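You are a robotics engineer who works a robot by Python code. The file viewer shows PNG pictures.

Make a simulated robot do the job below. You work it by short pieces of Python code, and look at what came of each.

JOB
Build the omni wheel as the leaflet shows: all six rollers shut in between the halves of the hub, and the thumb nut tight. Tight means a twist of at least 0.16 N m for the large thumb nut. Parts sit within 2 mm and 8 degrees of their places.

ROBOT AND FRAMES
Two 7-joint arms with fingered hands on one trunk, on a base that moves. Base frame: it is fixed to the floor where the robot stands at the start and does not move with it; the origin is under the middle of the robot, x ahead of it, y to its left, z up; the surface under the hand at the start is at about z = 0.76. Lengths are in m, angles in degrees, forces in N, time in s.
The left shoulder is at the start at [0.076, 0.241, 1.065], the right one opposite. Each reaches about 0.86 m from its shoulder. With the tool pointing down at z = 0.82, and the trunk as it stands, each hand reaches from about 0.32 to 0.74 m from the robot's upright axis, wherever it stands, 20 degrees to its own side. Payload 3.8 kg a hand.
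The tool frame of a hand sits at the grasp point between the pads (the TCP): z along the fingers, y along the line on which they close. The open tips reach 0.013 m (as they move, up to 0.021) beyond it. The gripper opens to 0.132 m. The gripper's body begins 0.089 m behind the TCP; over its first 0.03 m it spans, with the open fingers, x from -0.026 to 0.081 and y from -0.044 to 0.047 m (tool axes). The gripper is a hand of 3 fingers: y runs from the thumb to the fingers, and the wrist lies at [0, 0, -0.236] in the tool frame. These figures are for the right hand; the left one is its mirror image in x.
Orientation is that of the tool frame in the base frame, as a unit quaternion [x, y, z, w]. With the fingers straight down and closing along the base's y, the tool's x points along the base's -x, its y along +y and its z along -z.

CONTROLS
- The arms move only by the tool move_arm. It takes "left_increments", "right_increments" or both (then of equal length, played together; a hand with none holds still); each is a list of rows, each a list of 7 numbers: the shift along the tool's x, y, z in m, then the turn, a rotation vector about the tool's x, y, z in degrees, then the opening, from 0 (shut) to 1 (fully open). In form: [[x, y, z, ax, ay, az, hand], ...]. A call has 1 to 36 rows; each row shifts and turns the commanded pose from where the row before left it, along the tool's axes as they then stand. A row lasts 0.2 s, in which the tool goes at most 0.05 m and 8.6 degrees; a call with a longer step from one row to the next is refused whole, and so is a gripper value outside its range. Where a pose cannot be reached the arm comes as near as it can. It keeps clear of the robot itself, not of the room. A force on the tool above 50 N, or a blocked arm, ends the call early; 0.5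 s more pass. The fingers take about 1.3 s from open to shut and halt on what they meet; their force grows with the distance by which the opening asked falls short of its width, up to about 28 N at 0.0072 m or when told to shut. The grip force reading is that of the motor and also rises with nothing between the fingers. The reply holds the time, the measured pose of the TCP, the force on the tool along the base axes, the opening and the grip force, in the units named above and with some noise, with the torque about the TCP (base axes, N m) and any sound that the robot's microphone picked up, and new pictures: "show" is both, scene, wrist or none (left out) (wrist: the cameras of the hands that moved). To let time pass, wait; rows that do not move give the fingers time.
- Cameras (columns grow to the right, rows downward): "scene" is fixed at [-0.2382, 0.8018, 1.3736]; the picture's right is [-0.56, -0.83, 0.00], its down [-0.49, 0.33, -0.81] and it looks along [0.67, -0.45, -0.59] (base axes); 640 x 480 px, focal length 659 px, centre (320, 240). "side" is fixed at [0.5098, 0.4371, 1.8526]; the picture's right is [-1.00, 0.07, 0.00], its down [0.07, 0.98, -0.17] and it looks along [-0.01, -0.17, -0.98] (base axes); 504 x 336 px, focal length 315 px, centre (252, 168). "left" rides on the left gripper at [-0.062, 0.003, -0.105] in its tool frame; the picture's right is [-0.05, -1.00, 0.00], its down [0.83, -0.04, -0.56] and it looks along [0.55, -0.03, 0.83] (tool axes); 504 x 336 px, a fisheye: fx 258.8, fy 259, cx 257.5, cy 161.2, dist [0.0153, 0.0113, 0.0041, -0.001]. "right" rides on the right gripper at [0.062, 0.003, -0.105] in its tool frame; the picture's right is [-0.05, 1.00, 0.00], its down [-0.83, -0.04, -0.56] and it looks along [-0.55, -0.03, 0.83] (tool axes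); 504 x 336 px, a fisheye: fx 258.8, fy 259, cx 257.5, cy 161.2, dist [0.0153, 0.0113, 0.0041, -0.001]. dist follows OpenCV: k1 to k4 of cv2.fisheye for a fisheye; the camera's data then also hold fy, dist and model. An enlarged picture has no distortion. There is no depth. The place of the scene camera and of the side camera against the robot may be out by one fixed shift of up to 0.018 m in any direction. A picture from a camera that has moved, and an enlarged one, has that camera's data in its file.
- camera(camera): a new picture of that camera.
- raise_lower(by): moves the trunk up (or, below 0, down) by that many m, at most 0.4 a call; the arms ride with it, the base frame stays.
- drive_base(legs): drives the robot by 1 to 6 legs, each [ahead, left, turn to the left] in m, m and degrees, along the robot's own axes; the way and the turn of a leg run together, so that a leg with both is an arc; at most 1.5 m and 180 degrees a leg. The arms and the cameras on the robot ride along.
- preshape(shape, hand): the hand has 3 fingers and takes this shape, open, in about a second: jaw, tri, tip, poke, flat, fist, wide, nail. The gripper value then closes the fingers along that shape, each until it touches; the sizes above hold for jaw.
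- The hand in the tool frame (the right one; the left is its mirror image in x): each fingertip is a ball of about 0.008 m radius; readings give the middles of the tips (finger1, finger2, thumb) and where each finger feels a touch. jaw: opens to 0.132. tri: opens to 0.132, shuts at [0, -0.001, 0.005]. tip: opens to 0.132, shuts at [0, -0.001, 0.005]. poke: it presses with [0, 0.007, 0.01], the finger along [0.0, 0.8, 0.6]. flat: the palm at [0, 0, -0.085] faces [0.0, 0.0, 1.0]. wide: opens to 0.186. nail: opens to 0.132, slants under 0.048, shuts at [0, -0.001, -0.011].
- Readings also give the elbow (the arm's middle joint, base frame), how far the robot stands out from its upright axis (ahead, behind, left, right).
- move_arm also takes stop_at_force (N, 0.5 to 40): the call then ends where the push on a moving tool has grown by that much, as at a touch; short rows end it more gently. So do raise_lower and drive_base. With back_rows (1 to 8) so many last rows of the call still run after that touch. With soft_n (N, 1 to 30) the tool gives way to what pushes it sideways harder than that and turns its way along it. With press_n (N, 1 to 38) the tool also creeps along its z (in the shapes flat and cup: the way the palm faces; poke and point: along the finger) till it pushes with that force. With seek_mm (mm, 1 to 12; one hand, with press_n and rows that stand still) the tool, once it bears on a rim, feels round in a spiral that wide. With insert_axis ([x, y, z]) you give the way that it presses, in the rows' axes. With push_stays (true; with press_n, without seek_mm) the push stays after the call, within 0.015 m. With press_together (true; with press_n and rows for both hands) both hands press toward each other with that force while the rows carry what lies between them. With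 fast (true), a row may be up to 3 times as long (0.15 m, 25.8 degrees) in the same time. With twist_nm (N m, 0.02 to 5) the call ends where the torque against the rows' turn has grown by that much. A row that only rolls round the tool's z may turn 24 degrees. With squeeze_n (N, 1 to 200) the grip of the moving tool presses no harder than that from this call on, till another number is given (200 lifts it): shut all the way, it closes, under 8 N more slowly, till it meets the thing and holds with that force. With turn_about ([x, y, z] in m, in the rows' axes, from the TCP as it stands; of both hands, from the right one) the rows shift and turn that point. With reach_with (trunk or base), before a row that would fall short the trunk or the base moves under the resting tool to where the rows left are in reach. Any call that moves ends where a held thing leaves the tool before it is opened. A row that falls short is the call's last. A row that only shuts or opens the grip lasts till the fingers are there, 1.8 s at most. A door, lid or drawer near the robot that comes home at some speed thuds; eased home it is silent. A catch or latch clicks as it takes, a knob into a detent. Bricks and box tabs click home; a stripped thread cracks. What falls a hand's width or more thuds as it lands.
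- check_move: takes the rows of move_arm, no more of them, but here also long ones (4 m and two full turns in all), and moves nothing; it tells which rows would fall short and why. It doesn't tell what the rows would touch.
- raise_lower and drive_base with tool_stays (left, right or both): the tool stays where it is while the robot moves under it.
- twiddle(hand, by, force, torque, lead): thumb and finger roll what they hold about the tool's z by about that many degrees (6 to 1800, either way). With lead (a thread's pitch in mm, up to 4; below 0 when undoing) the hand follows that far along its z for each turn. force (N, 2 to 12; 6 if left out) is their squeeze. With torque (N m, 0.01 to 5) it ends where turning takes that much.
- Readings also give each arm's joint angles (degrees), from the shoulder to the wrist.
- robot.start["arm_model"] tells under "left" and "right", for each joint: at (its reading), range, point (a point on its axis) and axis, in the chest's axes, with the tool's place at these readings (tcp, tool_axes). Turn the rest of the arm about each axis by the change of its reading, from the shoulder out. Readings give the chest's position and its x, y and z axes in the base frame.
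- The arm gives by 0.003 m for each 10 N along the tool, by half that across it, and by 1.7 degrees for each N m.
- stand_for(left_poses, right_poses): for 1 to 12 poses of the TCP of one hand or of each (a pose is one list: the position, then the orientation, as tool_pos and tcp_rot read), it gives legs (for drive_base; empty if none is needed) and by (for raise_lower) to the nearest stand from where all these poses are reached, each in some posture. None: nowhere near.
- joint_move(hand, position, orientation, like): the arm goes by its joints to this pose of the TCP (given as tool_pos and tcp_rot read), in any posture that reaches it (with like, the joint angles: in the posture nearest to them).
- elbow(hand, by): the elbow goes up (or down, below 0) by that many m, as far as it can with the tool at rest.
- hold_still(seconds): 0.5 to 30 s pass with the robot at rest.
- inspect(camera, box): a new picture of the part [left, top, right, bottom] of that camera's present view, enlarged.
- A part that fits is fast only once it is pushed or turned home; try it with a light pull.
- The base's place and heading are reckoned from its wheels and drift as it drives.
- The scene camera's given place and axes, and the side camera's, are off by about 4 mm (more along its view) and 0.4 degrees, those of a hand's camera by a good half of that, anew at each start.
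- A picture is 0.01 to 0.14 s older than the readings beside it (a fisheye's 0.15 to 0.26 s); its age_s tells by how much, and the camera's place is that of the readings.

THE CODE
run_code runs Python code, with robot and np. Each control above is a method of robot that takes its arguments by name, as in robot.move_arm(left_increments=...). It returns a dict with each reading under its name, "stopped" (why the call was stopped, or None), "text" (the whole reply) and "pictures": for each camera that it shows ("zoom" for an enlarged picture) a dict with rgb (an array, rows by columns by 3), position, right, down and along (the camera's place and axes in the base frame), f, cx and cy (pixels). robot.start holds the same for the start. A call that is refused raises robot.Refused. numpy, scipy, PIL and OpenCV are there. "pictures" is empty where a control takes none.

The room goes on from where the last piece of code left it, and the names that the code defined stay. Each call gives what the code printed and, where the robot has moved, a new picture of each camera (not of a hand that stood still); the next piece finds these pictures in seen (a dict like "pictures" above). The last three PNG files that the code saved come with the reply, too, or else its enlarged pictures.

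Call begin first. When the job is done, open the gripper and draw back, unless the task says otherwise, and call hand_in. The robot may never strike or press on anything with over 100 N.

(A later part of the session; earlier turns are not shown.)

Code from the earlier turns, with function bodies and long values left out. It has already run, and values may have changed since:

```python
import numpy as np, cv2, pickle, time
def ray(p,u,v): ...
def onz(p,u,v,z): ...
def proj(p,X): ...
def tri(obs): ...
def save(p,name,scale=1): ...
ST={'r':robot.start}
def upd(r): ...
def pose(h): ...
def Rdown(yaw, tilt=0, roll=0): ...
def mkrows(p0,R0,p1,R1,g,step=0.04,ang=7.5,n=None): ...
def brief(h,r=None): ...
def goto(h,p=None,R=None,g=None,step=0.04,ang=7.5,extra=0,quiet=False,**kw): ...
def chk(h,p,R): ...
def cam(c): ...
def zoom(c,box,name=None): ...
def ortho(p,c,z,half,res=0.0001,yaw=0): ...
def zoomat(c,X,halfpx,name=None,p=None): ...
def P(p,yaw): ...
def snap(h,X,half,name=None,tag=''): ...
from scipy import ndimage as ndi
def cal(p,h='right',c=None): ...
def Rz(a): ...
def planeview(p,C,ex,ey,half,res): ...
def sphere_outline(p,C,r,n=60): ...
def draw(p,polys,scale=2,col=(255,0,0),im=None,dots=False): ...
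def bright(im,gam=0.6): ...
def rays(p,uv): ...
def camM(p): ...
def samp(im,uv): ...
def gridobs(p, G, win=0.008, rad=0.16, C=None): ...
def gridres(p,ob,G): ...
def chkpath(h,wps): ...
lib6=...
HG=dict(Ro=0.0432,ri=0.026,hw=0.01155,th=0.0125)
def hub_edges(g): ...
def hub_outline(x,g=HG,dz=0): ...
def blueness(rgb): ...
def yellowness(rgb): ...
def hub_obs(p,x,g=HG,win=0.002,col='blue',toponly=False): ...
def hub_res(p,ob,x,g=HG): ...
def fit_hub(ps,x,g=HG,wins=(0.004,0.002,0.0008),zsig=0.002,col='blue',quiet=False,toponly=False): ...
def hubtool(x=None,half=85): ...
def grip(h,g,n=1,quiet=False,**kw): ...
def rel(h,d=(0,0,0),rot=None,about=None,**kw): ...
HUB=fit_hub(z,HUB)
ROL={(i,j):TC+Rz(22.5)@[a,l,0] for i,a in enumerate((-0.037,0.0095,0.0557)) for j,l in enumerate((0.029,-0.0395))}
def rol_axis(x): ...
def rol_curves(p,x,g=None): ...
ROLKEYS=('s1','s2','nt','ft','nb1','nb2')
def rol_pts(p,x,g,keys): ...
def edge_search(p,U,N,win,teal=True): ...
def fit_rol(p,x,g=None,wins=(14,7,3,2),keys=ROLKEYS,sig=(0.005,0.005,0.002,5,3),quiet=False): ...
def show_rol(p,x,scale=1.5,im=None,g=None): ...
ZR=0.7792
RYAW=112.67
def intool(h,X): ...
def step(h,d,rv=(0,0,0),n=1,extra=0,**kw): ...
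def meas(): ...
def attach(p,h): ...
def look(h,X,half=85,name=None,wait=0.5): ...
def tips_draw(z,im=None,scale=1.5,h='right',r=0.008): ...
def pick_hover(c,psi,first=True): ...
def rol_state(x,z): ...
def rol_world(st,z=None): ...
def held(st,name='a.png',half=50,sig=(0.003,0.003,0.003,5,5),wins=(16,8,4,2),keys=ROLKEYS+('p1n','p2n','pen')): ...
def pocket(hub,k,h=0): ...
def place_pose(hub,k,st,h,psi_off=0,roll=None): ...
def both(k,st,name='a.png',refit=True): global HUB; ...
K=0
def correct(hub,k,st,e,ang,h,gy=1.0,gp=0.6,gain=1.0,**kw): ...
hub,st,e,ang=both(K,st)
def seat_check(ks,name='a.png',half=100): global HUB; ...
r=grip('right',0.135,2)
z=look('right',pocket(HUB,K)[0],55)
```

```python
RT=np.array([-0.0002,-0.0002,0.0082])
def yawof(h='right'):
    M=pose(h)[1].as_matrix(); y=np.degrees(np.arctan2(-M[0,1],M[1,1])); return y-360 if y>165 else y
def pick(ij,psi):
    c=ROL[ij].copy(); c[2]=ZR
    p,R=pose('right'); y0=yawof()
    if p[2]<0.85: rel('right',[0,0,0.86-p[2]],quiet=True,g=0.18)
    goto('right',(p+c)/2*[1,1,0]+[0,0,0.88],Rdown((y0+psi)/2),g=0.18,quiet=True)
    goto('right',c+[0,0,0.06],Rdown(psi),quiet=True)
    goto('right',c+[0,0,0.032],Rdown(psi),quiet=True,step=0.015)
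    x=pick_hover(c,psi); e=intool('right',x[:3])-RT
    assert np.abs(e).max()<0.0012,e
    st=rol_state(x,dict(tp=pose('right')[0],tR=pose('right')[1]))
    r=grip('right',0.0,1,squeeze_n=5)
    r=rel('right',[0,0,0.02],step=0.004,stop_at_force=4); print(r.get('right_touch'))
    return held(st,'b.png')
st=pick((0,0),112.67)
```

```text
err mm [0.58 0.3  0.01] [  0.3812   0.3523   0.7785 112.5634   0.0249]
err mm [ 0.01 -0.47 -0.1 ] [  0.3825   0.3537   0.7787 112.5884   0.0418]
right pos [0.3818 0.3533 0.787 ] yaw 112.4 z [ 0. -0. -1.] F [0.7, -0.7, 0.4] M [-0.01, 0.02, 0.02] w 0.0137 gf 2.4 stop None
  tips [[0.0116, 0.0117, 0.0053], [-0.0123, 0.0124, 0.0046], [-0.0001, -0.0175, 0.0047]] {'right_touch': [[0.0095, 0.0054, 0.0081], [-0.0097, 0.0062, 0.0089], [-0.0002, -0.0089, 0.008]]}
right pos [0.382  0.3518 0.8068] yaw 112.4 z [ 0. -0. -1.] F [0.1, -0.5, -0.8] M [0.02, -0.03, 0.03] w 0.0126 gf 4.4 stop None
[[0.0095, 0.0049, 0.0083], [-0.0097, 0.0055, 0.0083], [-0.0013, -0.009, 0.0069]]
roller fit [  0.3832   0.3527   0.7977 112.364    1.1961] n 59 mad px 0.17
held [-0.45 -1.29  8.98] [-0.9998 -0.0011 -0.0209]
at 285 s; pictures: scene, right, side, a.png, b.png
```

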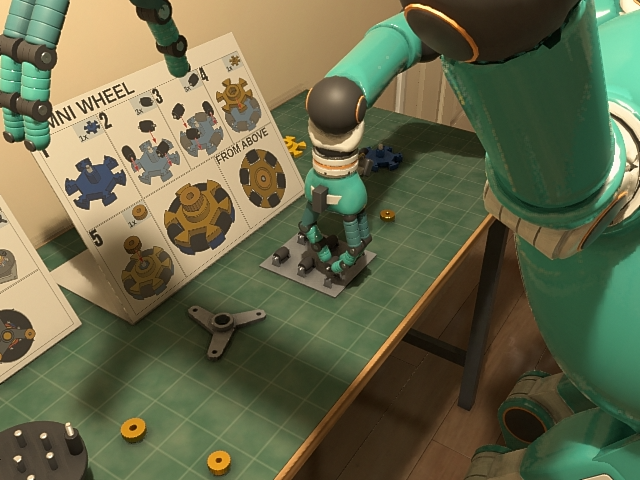

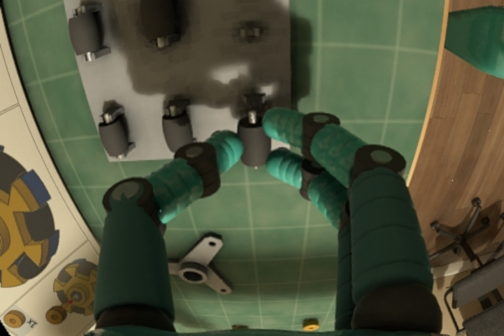

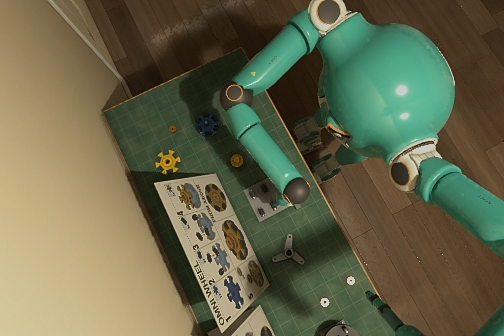

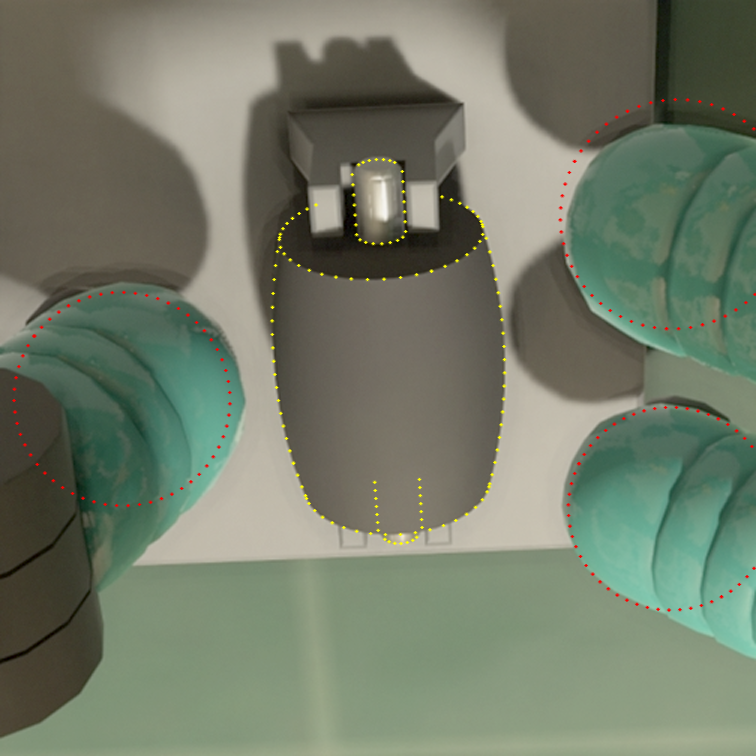

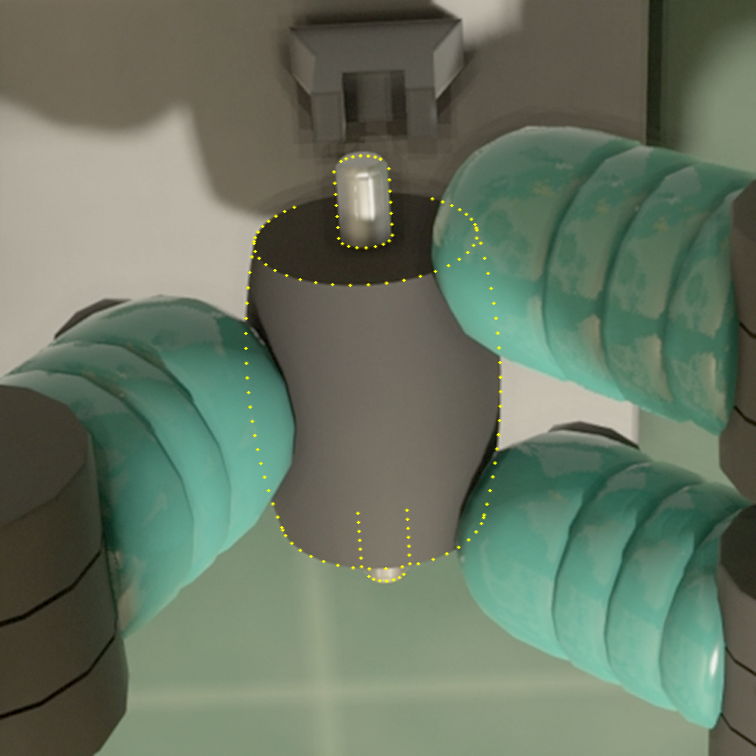

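```python
def carry(k,st):
    p0,_=pose('right'); y0=yawof()
    rel('right',[0,0,0.85-p0[2]],step=0.012,quiet=True)
    p,R=place_pose(HUB,k,st,0.05)
    psi=(HUB[3]+60*k-90); psi=(psi+195)%360-195
    mid=(p0+p)/2; mid[2]=0.87
    goto('right',mid,Rdown((y0+psi)/2),step=0.025,ang=6,quiet=True)
    t=chk('right',p+[0,0,0.02],R); assert 'every row' in t,t
    goto('right',p+[0,0,0.02],R,step=0.02,ang=5,quiet=True)
    p,R=place_pose(HUB,k,st,0.03)
    goto('right',p,R,step=0.012,stop_at_force=3,quiet=True)
    return both(k,st)
def lower(k,hub,st,e,ang):
    assert np.abs(e[:2]).max()<0.006
    correct(hub,k,st,e,ang,0.013,gp=0.3,stop_at_force=3); hub,st,e,ang=both(k,st,None)
    for it in range(6):
        r=correct(hub,k,st,e,ang,0.0085,gp=0.4 if it==0 else 0,gy=1 if abs(ang[0])>0.7 else 0,gain=0.8); hub,st,e,ang=both(k,st,None)
        if abs(e[0])<0.0009 and abs(e[1])<0.0005 and abs(ang[0])<1.2: break
    for it in range(4):
        r=correct(hub,k,st,e,ang,0.004,gp=0,gy=0,gain=0.75,stop_at_force=2.5); hub,st,e,ang=both(k,st)
        if r['stopped']: return hub,st,e,ang
        if abs(e[0])<0.0006 and abs(e[1])<0.0006: break
    r=correct(hub,k,st,e,ang,-0.0005,gp=0,gy=0,gain=0.6,stop_at_force=2); hub,st,e,ang=both(k,st)
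    print('force',ST['r'].get('right_mean force'))
    zoomat('scene',HUB[:3]+[0,0,0.01],50,'b.png')
    return hub,st,e,ang
K=2
hub,st,e,ang=carry(K,st)
hub,st,e,ang=lower(K,hub,st,e,ang)
```

```text
hub fit [ 0.639   0.0619  0.7737 32.2459] n 28 mad mm 0.086
roller-seat mm (radial,axial,up) [-0.57 -2.3  29.59] yaw,pitch [ 0.75 -1.06] held [-0.64 -1.34  9.17]
hub fit [ 0.6394  0.0612  0.7725 32.446 ] n 30 mad mm 0.072
roller-seat mm (radial,axial,up) [-1.31  0.28 13.82] yaw,pitch [-0.64  3.06] held [-0.53 -1.48  9.62]
hub fit [ 0.6393  0.0609  0.7744 32.1733] n 28 mad mm 0.044
roller-seat mm (radial,axial,up) [0.06 0.09 8.18] yaw,pitch [-0.65  1.06] held [-0.41 -1.47  9.36]
hub fit [ 0.6388  0.0618  0.7731 32.5159] n 34 mad mm 0.036
roller-seat mm (radial,axial,up) [0.24 0.37 3.3 ] yaw,pitch [-0.64 -0.05] held [-0.38 -1.44  9.1 ]
hub fit [ 0.6388  0.0611  0.7748 32.5666] n 38 mad mm 0.063
roller-seat mm (radial,axial,up) [-0.09  0.26  0.08] yaw,pitch [-0.33 -1.2 ] held [-0.48 -1.31  9.01]
force [-1.07, 0.45, 0.13]
at 299 s; pictures: scene, right, side, a.png, b.png
```

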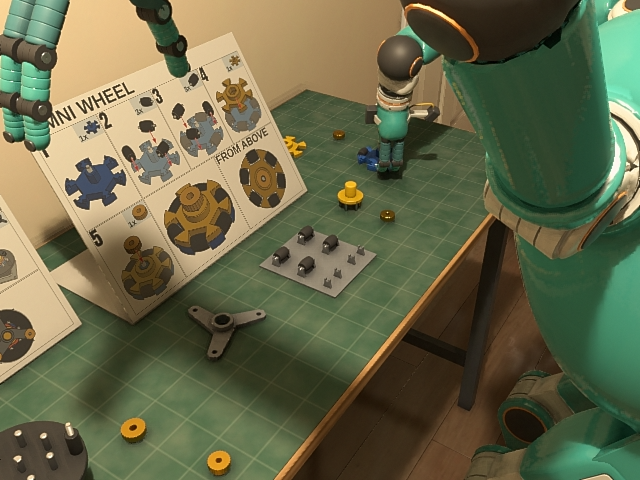

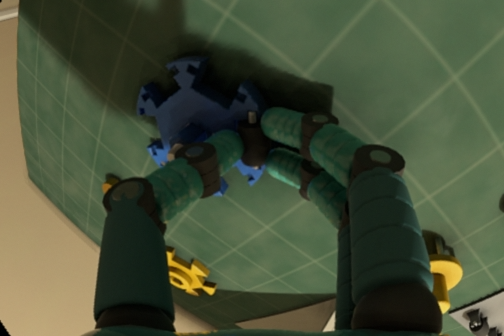

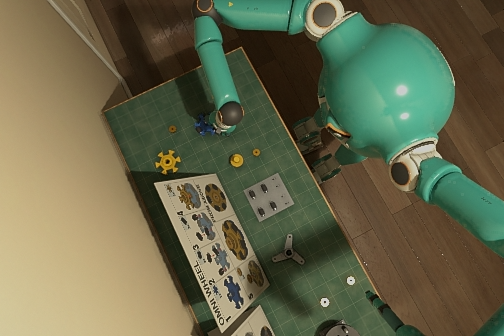

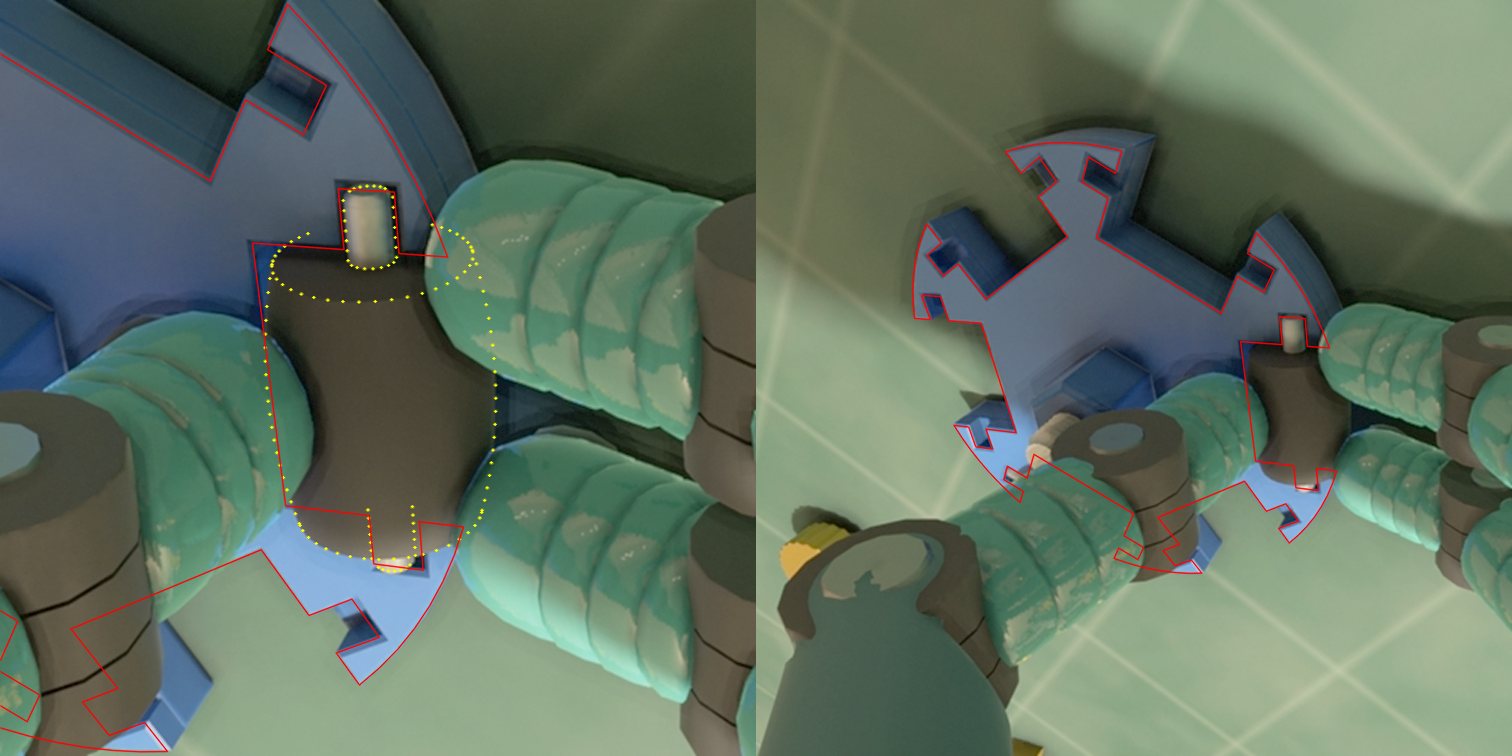

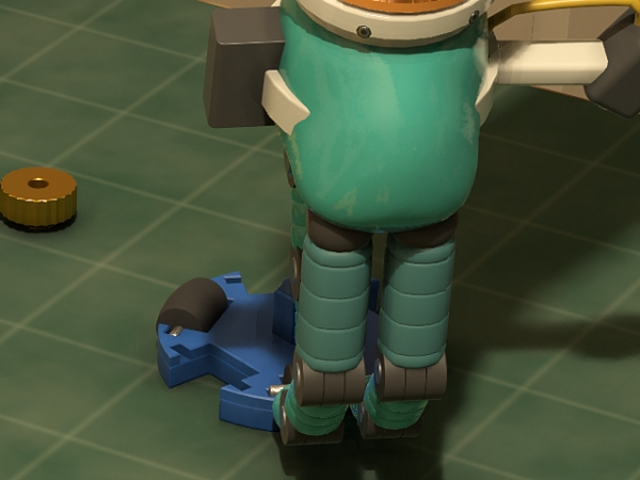

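```python
def release(k,name='a.png'):
    global HUB
    r=grip('right',0.135,2,quiet=True)
    z=look('right',pocket(HUB,k)[0],55)
    zh=look('right',HUB[:3]*0.7+0.3*pocket(HUB,k)[0],105,wait=0); hub=fit_hub(zh,HUB,zsig=0.003)
    c,th=pocket(hub,k,-0.0015); x=fit_rol(z,[*c,th+90,0],sig=(0.002,0.002,0.002,2,2),wins=(12,6,3,2),keys=('s1','s2','nt','ft','p1n','p2n'))
    print('seated at',np.round(Rz(th).T@(x[:3]-pocket(hub,k)[0])*1000,2),np.round([(x[3]-th)%180-90,x[4]],1))
    save(np.hstack([cv2.resize(bright(z['rgb']),(756,756)),cv2.resize(show_rol(z,x),(756,756))]),name)
    step('right',[0,0,-0.012],n=3); step('right',[0,0,-0.03],n=3)
    HUB=np.r_[hub[:2],0.7728,hub[3]]
    rel('right',[0,0,0.04],quiet=True)
    zoomat('scene',HUB[:3]+[0,0,0.01],50,'c.png')
release(K)
```

```text
hub fit [ 0.6389  0.0611  0.7745 32.3085] n 40 mad mm 0.042
roller fit [  0.607    0.0771   0.7734 241.7612   0.2935] n 67 mad px 0.22
seated at [ 0.21  0.65 -1.05] [-0.5  0.3]
at 303 s; pictures: scene, right, side, a.png, c.png
```

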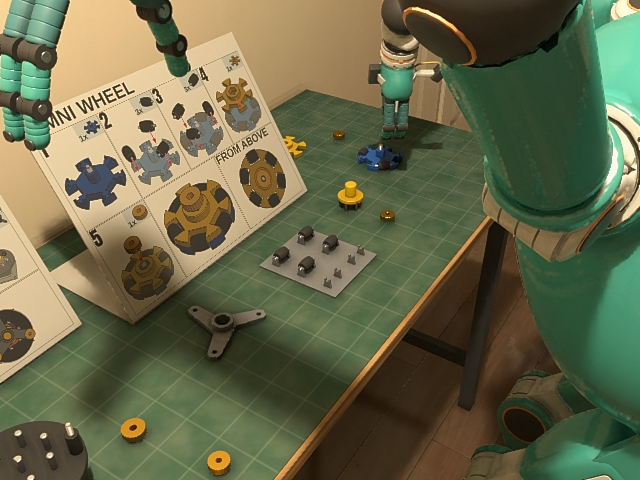

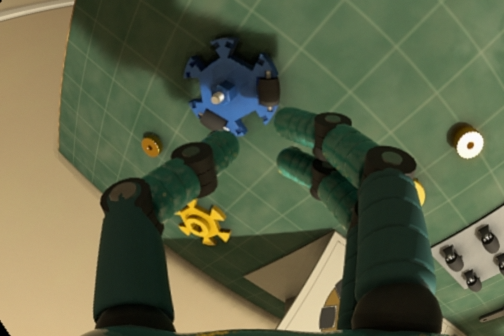

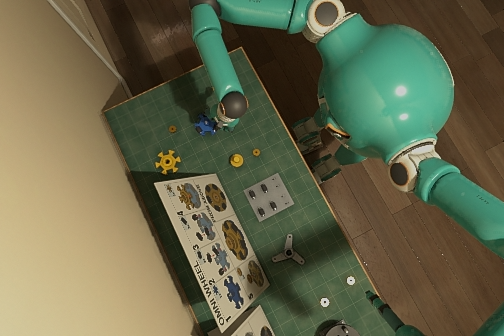

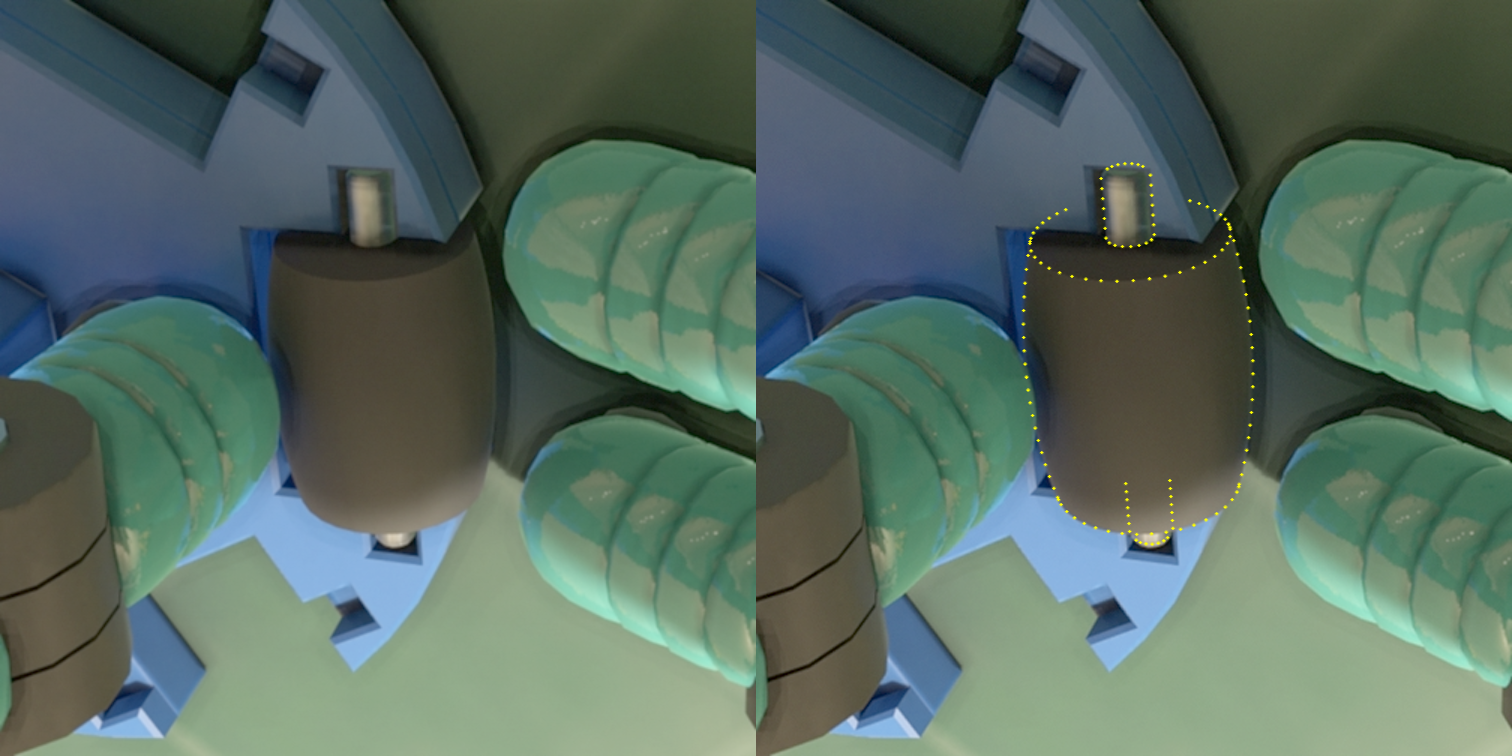

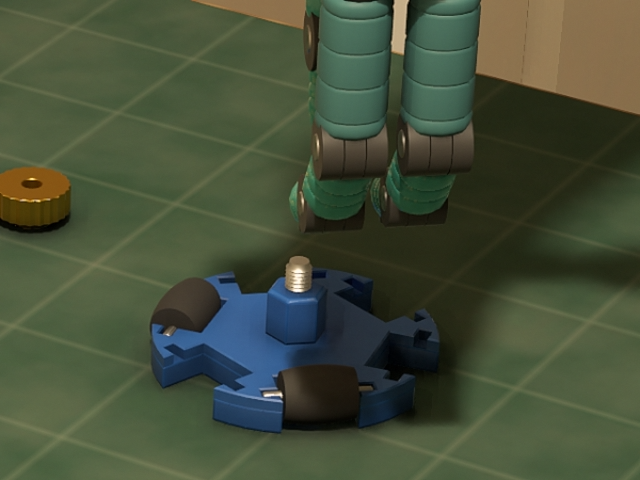

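```python
st=pick((1,1),-67.33)
assert np.abs(st[0]-RT).max()<0.003 and abs(st[1][0])>0.995
K=4
hub,st,e,ang=carry(K,st); print(ST['r']['right_joint angles'])
```

```text
err mm [ 4.29  1.45 -8.3 ] [  0.4488   0.3168   0.7879 113.6924   0.0107]
err mm [ 2.02 -1.52  3.69] [  0.4495   0.3189   0.7834 113.6132  -0.0015]
err mm [ 4.47  1.48 -3.58] [  0.4484   0.3226   0.7869 112.347    0.0119]
err mm [ 2.09 -0.79 10.2 ] [  0.4486   0.3229   0.7766 112.9897   0.0039]
err mm [ 4.69  1.73 -6.67] [  0.4472   0.3281   0.7864 112.997   -0.0135]
err mm [-4.65  0.98 12.26] [  0.4497   0.3227   0.7719 112.7446   0.0076]
Traceback (most recent call last):
  File "code49", line 2, in <module>
    st=pick((1,1),-67.33)
  File "code46", line 13, in pick
    assert np.abs(e).max()<0.0012,e
           ^^^^^^^^^^^^^^^^^^^^^^
AssertionError: [-0.0047  0.001   0.0123]
at 316 s; pictures: scene, right, side, a.png
```

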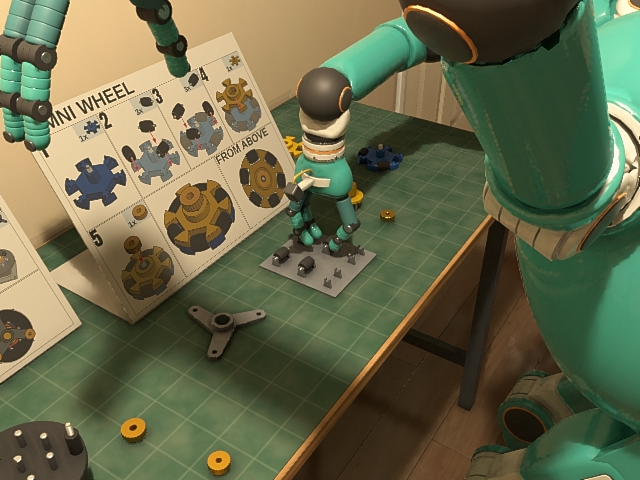

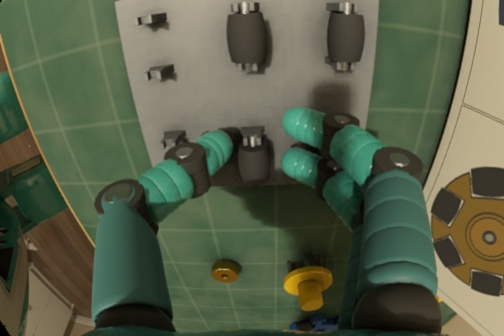

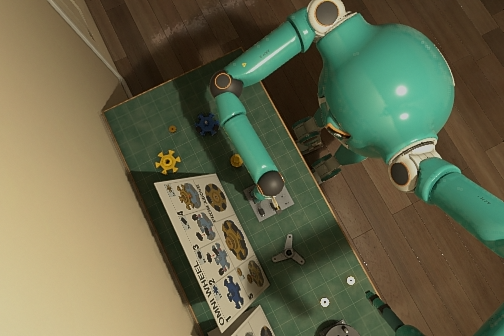

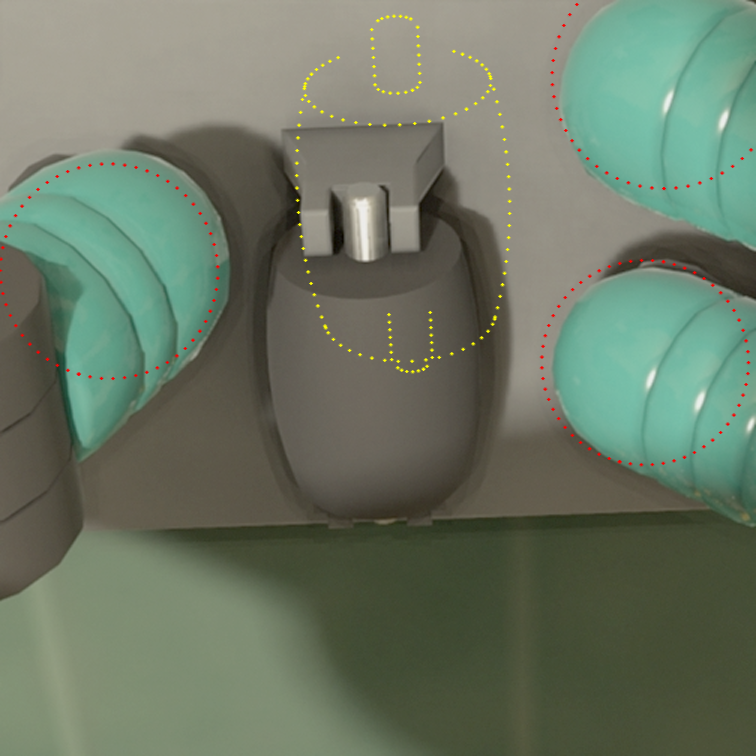

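```python
def coarse_rol(p,x,rng=0.005,res=0.0003,keys=ROLKEYS+('p1n','p2n','pen','pr')):
    p.pop('_sg',0); p.pop('_far',0)
    f=ndi.gaussian_filter(255*(p['rgb']/255.)**0.5,(1.5,1.5,0)); gy,gx=np.gradient(f,axis=(0,1))
    U,N,X=rol_pts(p,x,None,keys); best=[]
    d=np.arange(-rng,rng+1e-9,res); D=np.array([[a,b,0] for a in d for b in d])
    UV=proj(p,(X[None]+D[:,None]).reshape(-1,3)).reshape(len(D),len(X),2)
    gn=np.sqrt(sum((samp(gx[...,j],UV)*N[:,0]+samp(gy[...,j],UV)*N[:,1])**2 for j in range(3)))
    gt=np.sqrt(sum((samp(gx[...,j],UV)*N[:,1]-samp(gy[...,j],UV)*N[:,0])**2 for j in range(3)))
    sc=np.clip(gn-2*gt,0,2.5).mean(1); k=np.argmax(sc); far=np.linalg.norm(D-D[k],axis=1)>0.0012
    x=np.array(x,float); x[:3]+=D[k]; return x,sc[k],sc[far].max()
def find_tray_rol(c,half=55,rng=0.005):
    z=look('right',c,half); x,s1,s2=coarse_rol(z,np.r_[c[:2],ZR,RYAW,0],rng)
    x=fit_rol(z,x,sig=(0.002,0.002,0.0007,0.4,0.1),wins=(4,3,2),keys=ROLKEYS+('p1n','p2n','pen','pr'),quiet=True)
    print('  score %.2f next %.2f'%(s1,s2),x); return z,x,s1>s2*1.15
def pick_hover(c,psi):
    Rg=Rdown(psi)
    z,x,ok=find_tray_rol(c,50,0.006); save(tips_draw(z,show_rol(z,x)),'a.png'); assert ok
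    goto('right',x[:3]-Rg.apply(RT),Rg,step=0.008,stop_at_force=3,quiet=True)
    for it in range(6):
        z,x,ok=find_tray_rol(x[:3],55,0.003); save(tips_draw(z,show_rol(z,x)),'a.png')
        e=intool('right',x[:3])-RT; print('err mm',np.round(e*1000,2)); assert ok and np.abs(e).max()<0.0035
        if max(abs(e[0])/0.0005,abs(e[1])/0.0007,abs(e[2])/0.0008)<1 or it==5: break
        step('right',e*0.85,stop_at_force=3)
    return x
step('right',[0,0,-0.02],n=2)
x=pick_hover(np.array([0.4519,0.3101,ZR]),-67.33)
```

```text
score 1.67 next 1.37 [  0.4522   0.311    0.7785 112.4656   0.0524]
  score 2.14 next 1.17 [  0.4527   0.3112   0.7787 112.3796   0.0347]
err mm [-0.32 -0.61  0.25]
at 320 s; pictures: scene, right, side, a.png
```

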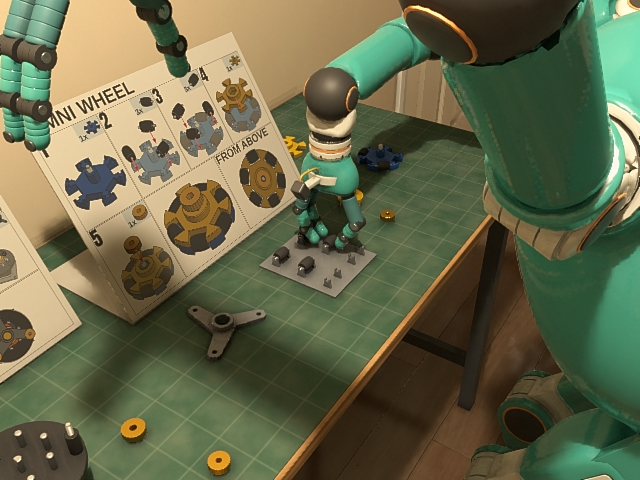

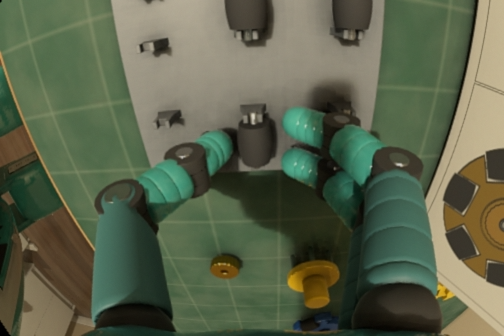

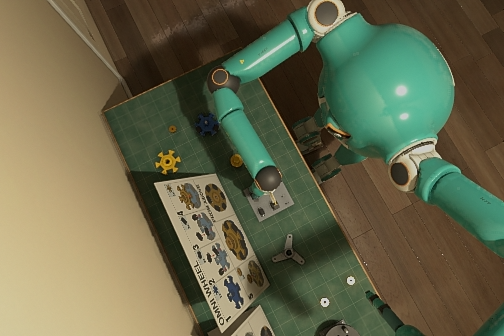

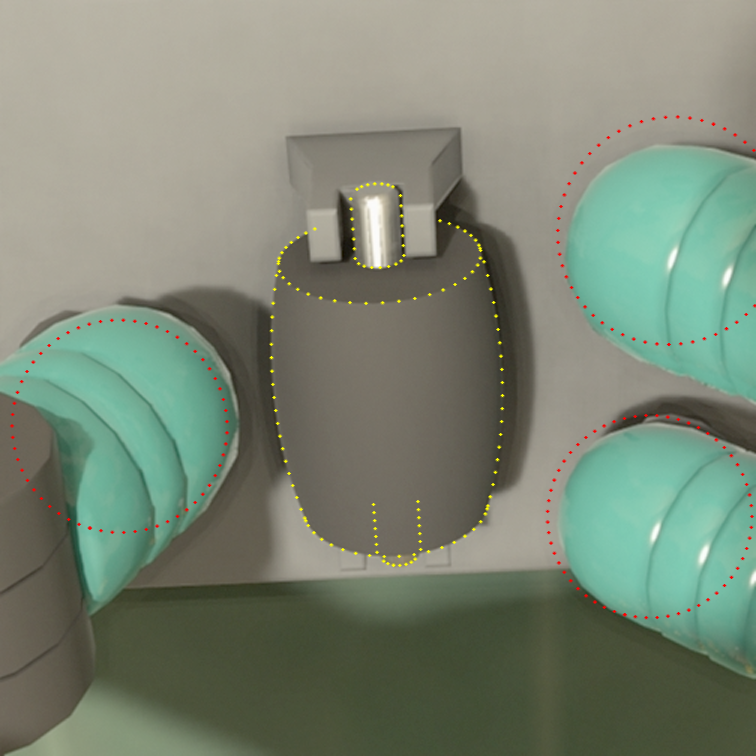

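```python
def take(x):
    st=rol_state(x,dict(tp=pose('right')[0],tR=pose('right')[1]))
    r=grip('right',0.0,1,squeeze_n=5,quiet=True)
    r=rel('right',[0,0,0.02],step=0.004,stop_at_force=4); print(r.get('right_touch'))
    st=held(st,'b.png',sig=(0.002,0.002,0.001,3,2))
    assert np.abs(st[0]-RT).max()<0.003 and abs(st[1][0])>0.995
    return st
st=take(x)
K=4
hub,st,e,ang=carry(K,st); print(ST['r']['right_joint angles'])
```

```text
right pos [0.4525 0.3111 0.8088] yaw -67.8 z [ 0.0011  0.0017 -1.    ] F [-0.6, 0.2, 0.3] M [-0.02, 0.02, -0.02] w 0.0109 gf 3.6 stop None
[[0.0091, 0.0054, 0.0087], [-0.0106, 0.0063, 0.009], [-0.0013, -0.009, 0.0072]]
roller fit [  0.4516   0.31     0.7999 111.3559  -0.0802] n 58 mad px 0.26
held [-0.71 -1.33  8.89] [0.9999 0.0143 0.0025]
hub fit [ 0.6399  0.0616  0.7728 32.2812] n 19 mad mm 0.050
roller-seat mm (radial,axial,up) [-1.32 -3.42 29.95] yaw,pitch [-0.78  0.17] held [-1.03 -1.83  9.62]
[78.8, 87.4, -57.0, 115.5, 95.3, -64.6, 155.8]
at 332 s; pictures: scene, right, side, b.png, a.png
```

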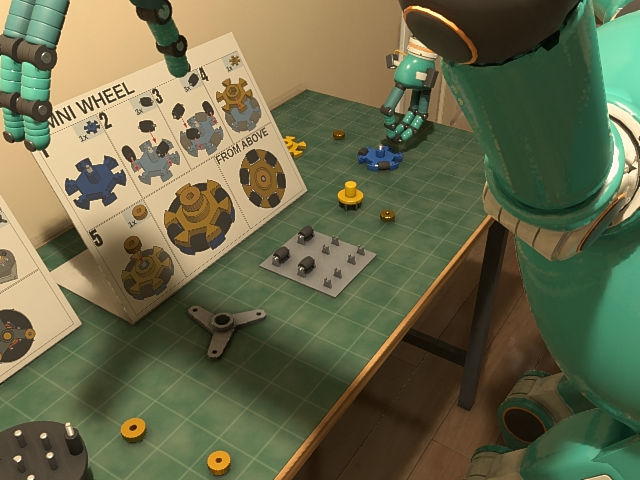

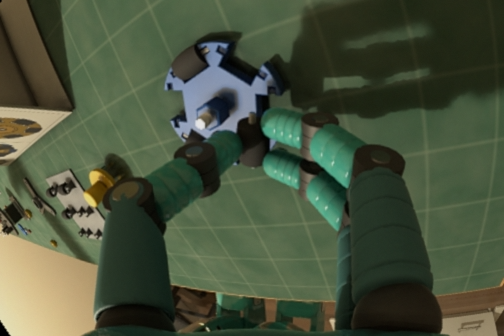

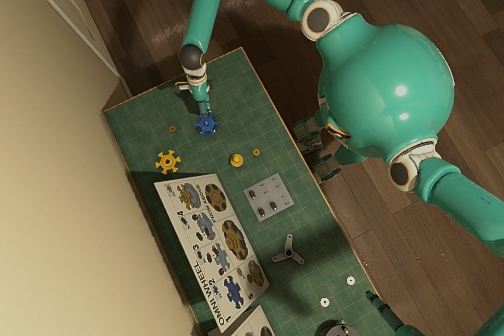

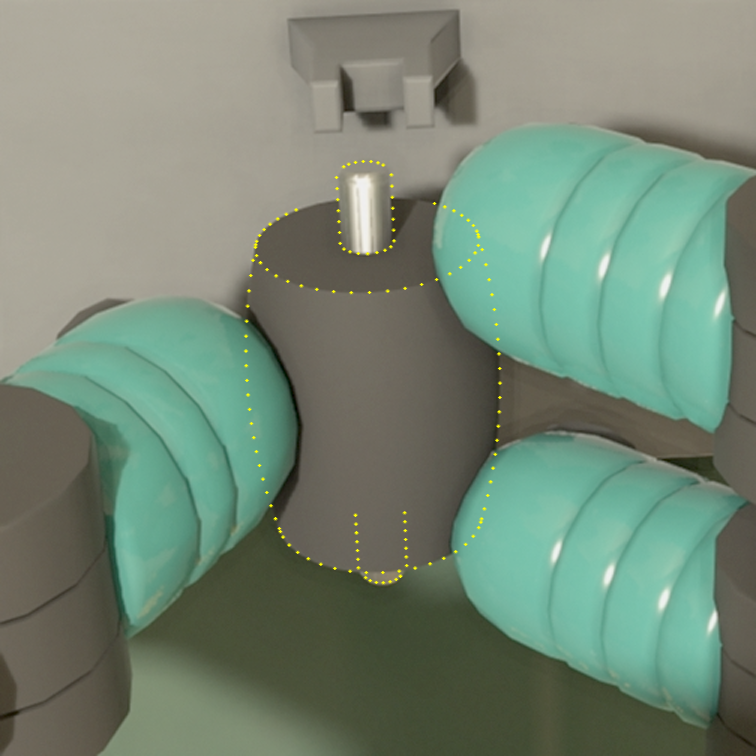

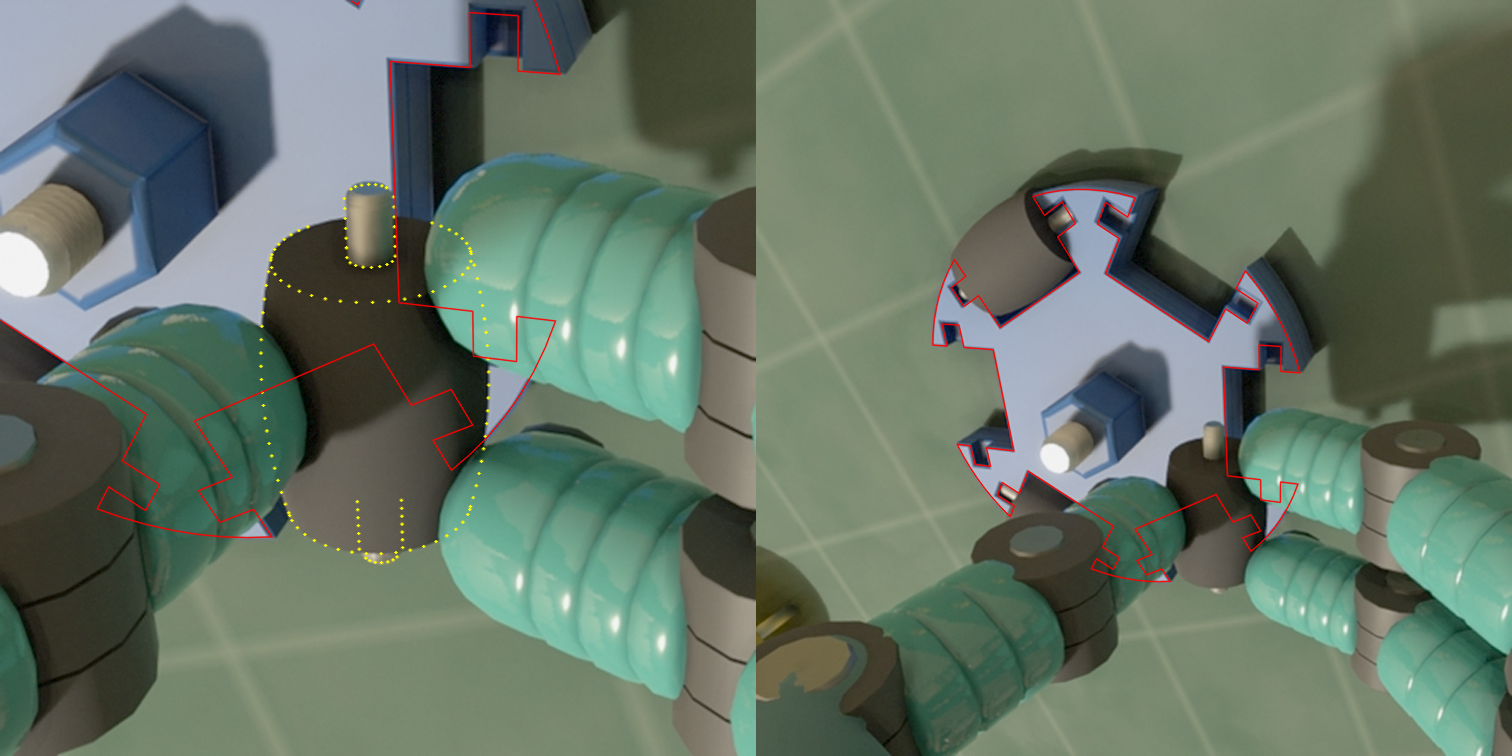

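```python
lib6=lib6.replace("if d[k]<0.25 or b[k]<0.2 or b[k+24]>0.0","if d[k]<0.2 or b[k]<0.1 or b[k+24]>-0.02"); 
_HG=dict(HG); exec(lib6); HG.update(_HG)
_both=both
def both(k,st,name='a.png',refit=True):
    hub,st2,e,ang=_both(k,st,name or 'a.png',refit)
    assert np.abs(hub[:3]-HUB[:3]).max()<0.0035 and abs(hub[3]-HUB[3])<2, 'hub fit far'
    assert np.abs(st2[0]-st[0]).max()<0.0018, 'roller fit far'
    return hub,st2,e,ang
hub,st,e,ang=both(K,st)
hub,st,e,ang=lower(K,hub,st,e,ang)
```

```text
hub fit [ 0.6399  0.0616  0.7729 32.363 ] n 38 mad mm 0.060
roller-seat mm (radial,axial,up) [-1.26 -3.38 30.05] yaw,pitch [-0.85  0.12] held [-1.   -1.82  9.54]
hub fit [ 0.6408  0.0606  0.772  32.3859] n 37 mad mm 0.058
roller-seat mm (radial,axial,up) [ 0.96  0.47 13.24] yaw,pitch [-0.23  0.05] held [-1.11 -1.85  9.71]
hub fit [ 0.6399  0.0612  0.7726 32.3606] n 37 mad mm 0.056
roller-seat mm (radial,axial,up) [-0.55  0.25  7.74] yaw,pitch [-0.36  0.34] held [-0.93 -1.82  9.49]
hub fit [ 0.6412  0.0604  0.7726 32.3501] n 43 mad mm 0.049
roller-seat mm (radial,axial,up) [-0.26  0.61  4.78] yaw,pitch [0.45 0.87] held [-0.65 -1.61  9.09]
hub fit [ 0.6403  0.061   0.772  32.5244] n 43 mad mm 0.043
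roller-seat mm (radial,axial,up) [0.67 0.22 4.09] yaw,pitch [0.11 1.49] held [-0.38 -1.6   8.78]
hub fit [ 0.6403  0.0611  0.772  32.5136] n 41 mad mm 0.035
roller-seat mm (radial,axial,up) [0.75 0.38 4.29] yaw,pitch [-0.    1.68] held [-0.23 -1.58  8.58]
hub fit [ 0.6392  0.061   0.7725 31.8825] n 44 mad mm 0.043
roller-seat mm (radial,axial,up) [-0.67  0.69  3.9 ] yaw,pitch [0.76 1.34] held [-0.43 -1.58  8.86]
hub fit [ 0.6393  0.0612  0.7731 31.8646] n 45 mad mm 0.041
roller-seat mm (radial,axial,up) [ 0.4   0.48 -0.47] yaw,pitch [-0.1   1.49] held [-0.47 -1.52  8.95]
force [0.16, -0.45, 0.29]
at 342 s; pictures: scene, right, side, a.png, b.png
```

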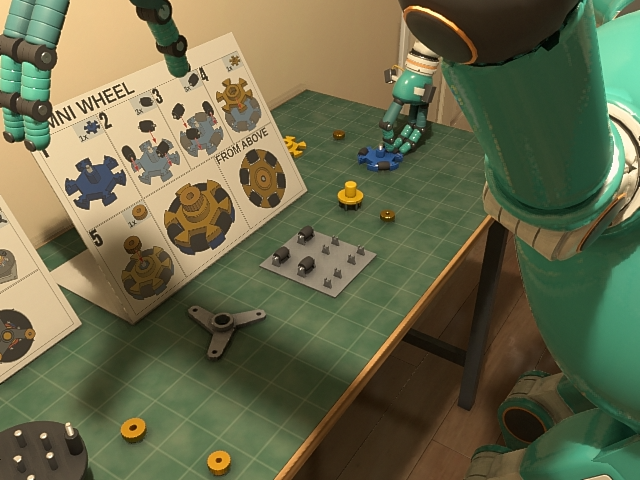

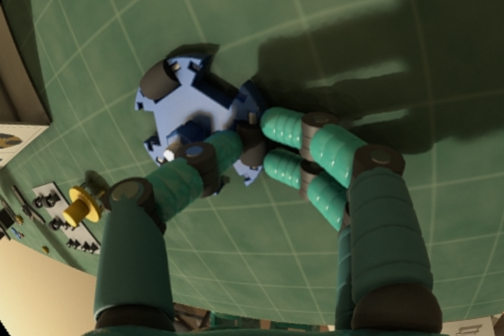

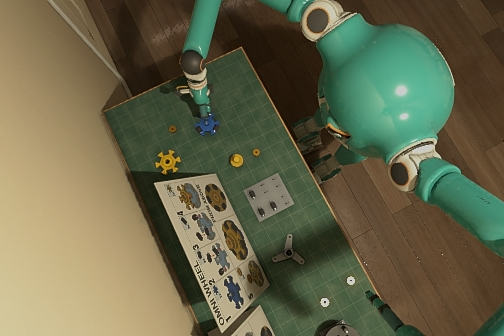

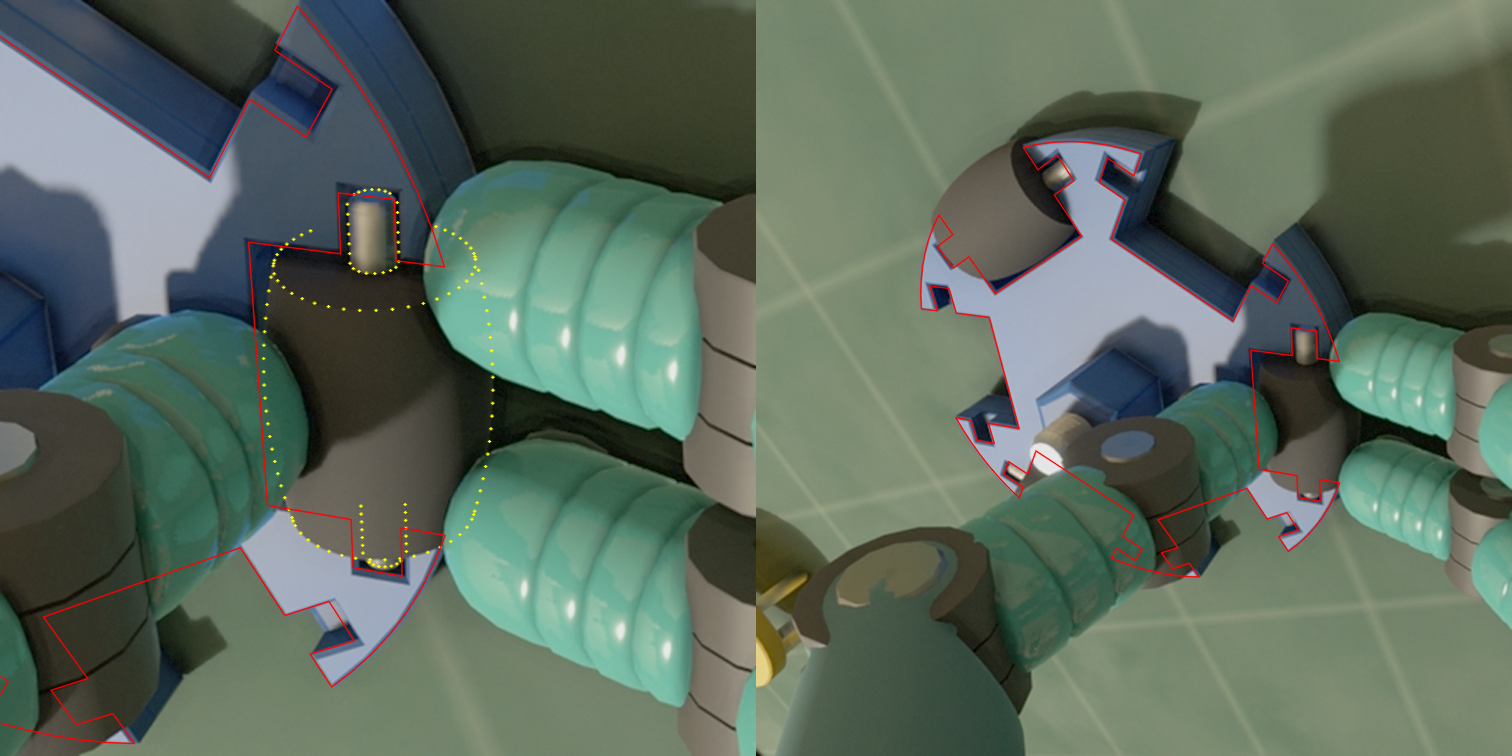

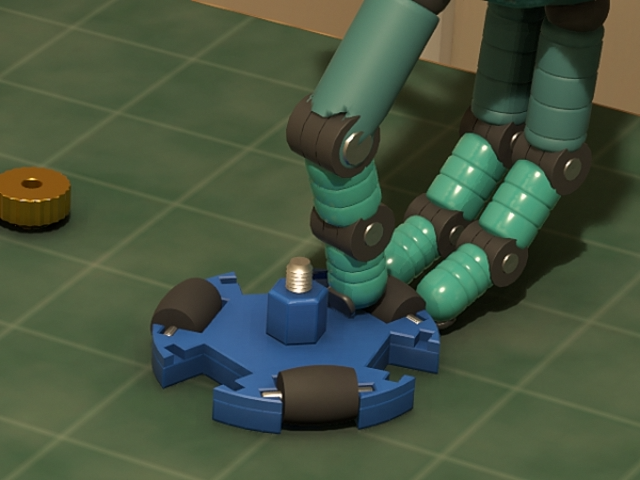

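```python
release(K)
```

```text
hub fit [ 0.6394  0.0612  0.7731 31.8666] n 48 mad mm 0.050
roller fit [  0.6411   0.0253   0.7725 361.4688   0.5771] n 68 mad px 0.24
seated at [ 0.44  0.55 -0.57] [-0.4  0.6]
at 346 s; pictures: scene, right, side, a.png, c.png
```

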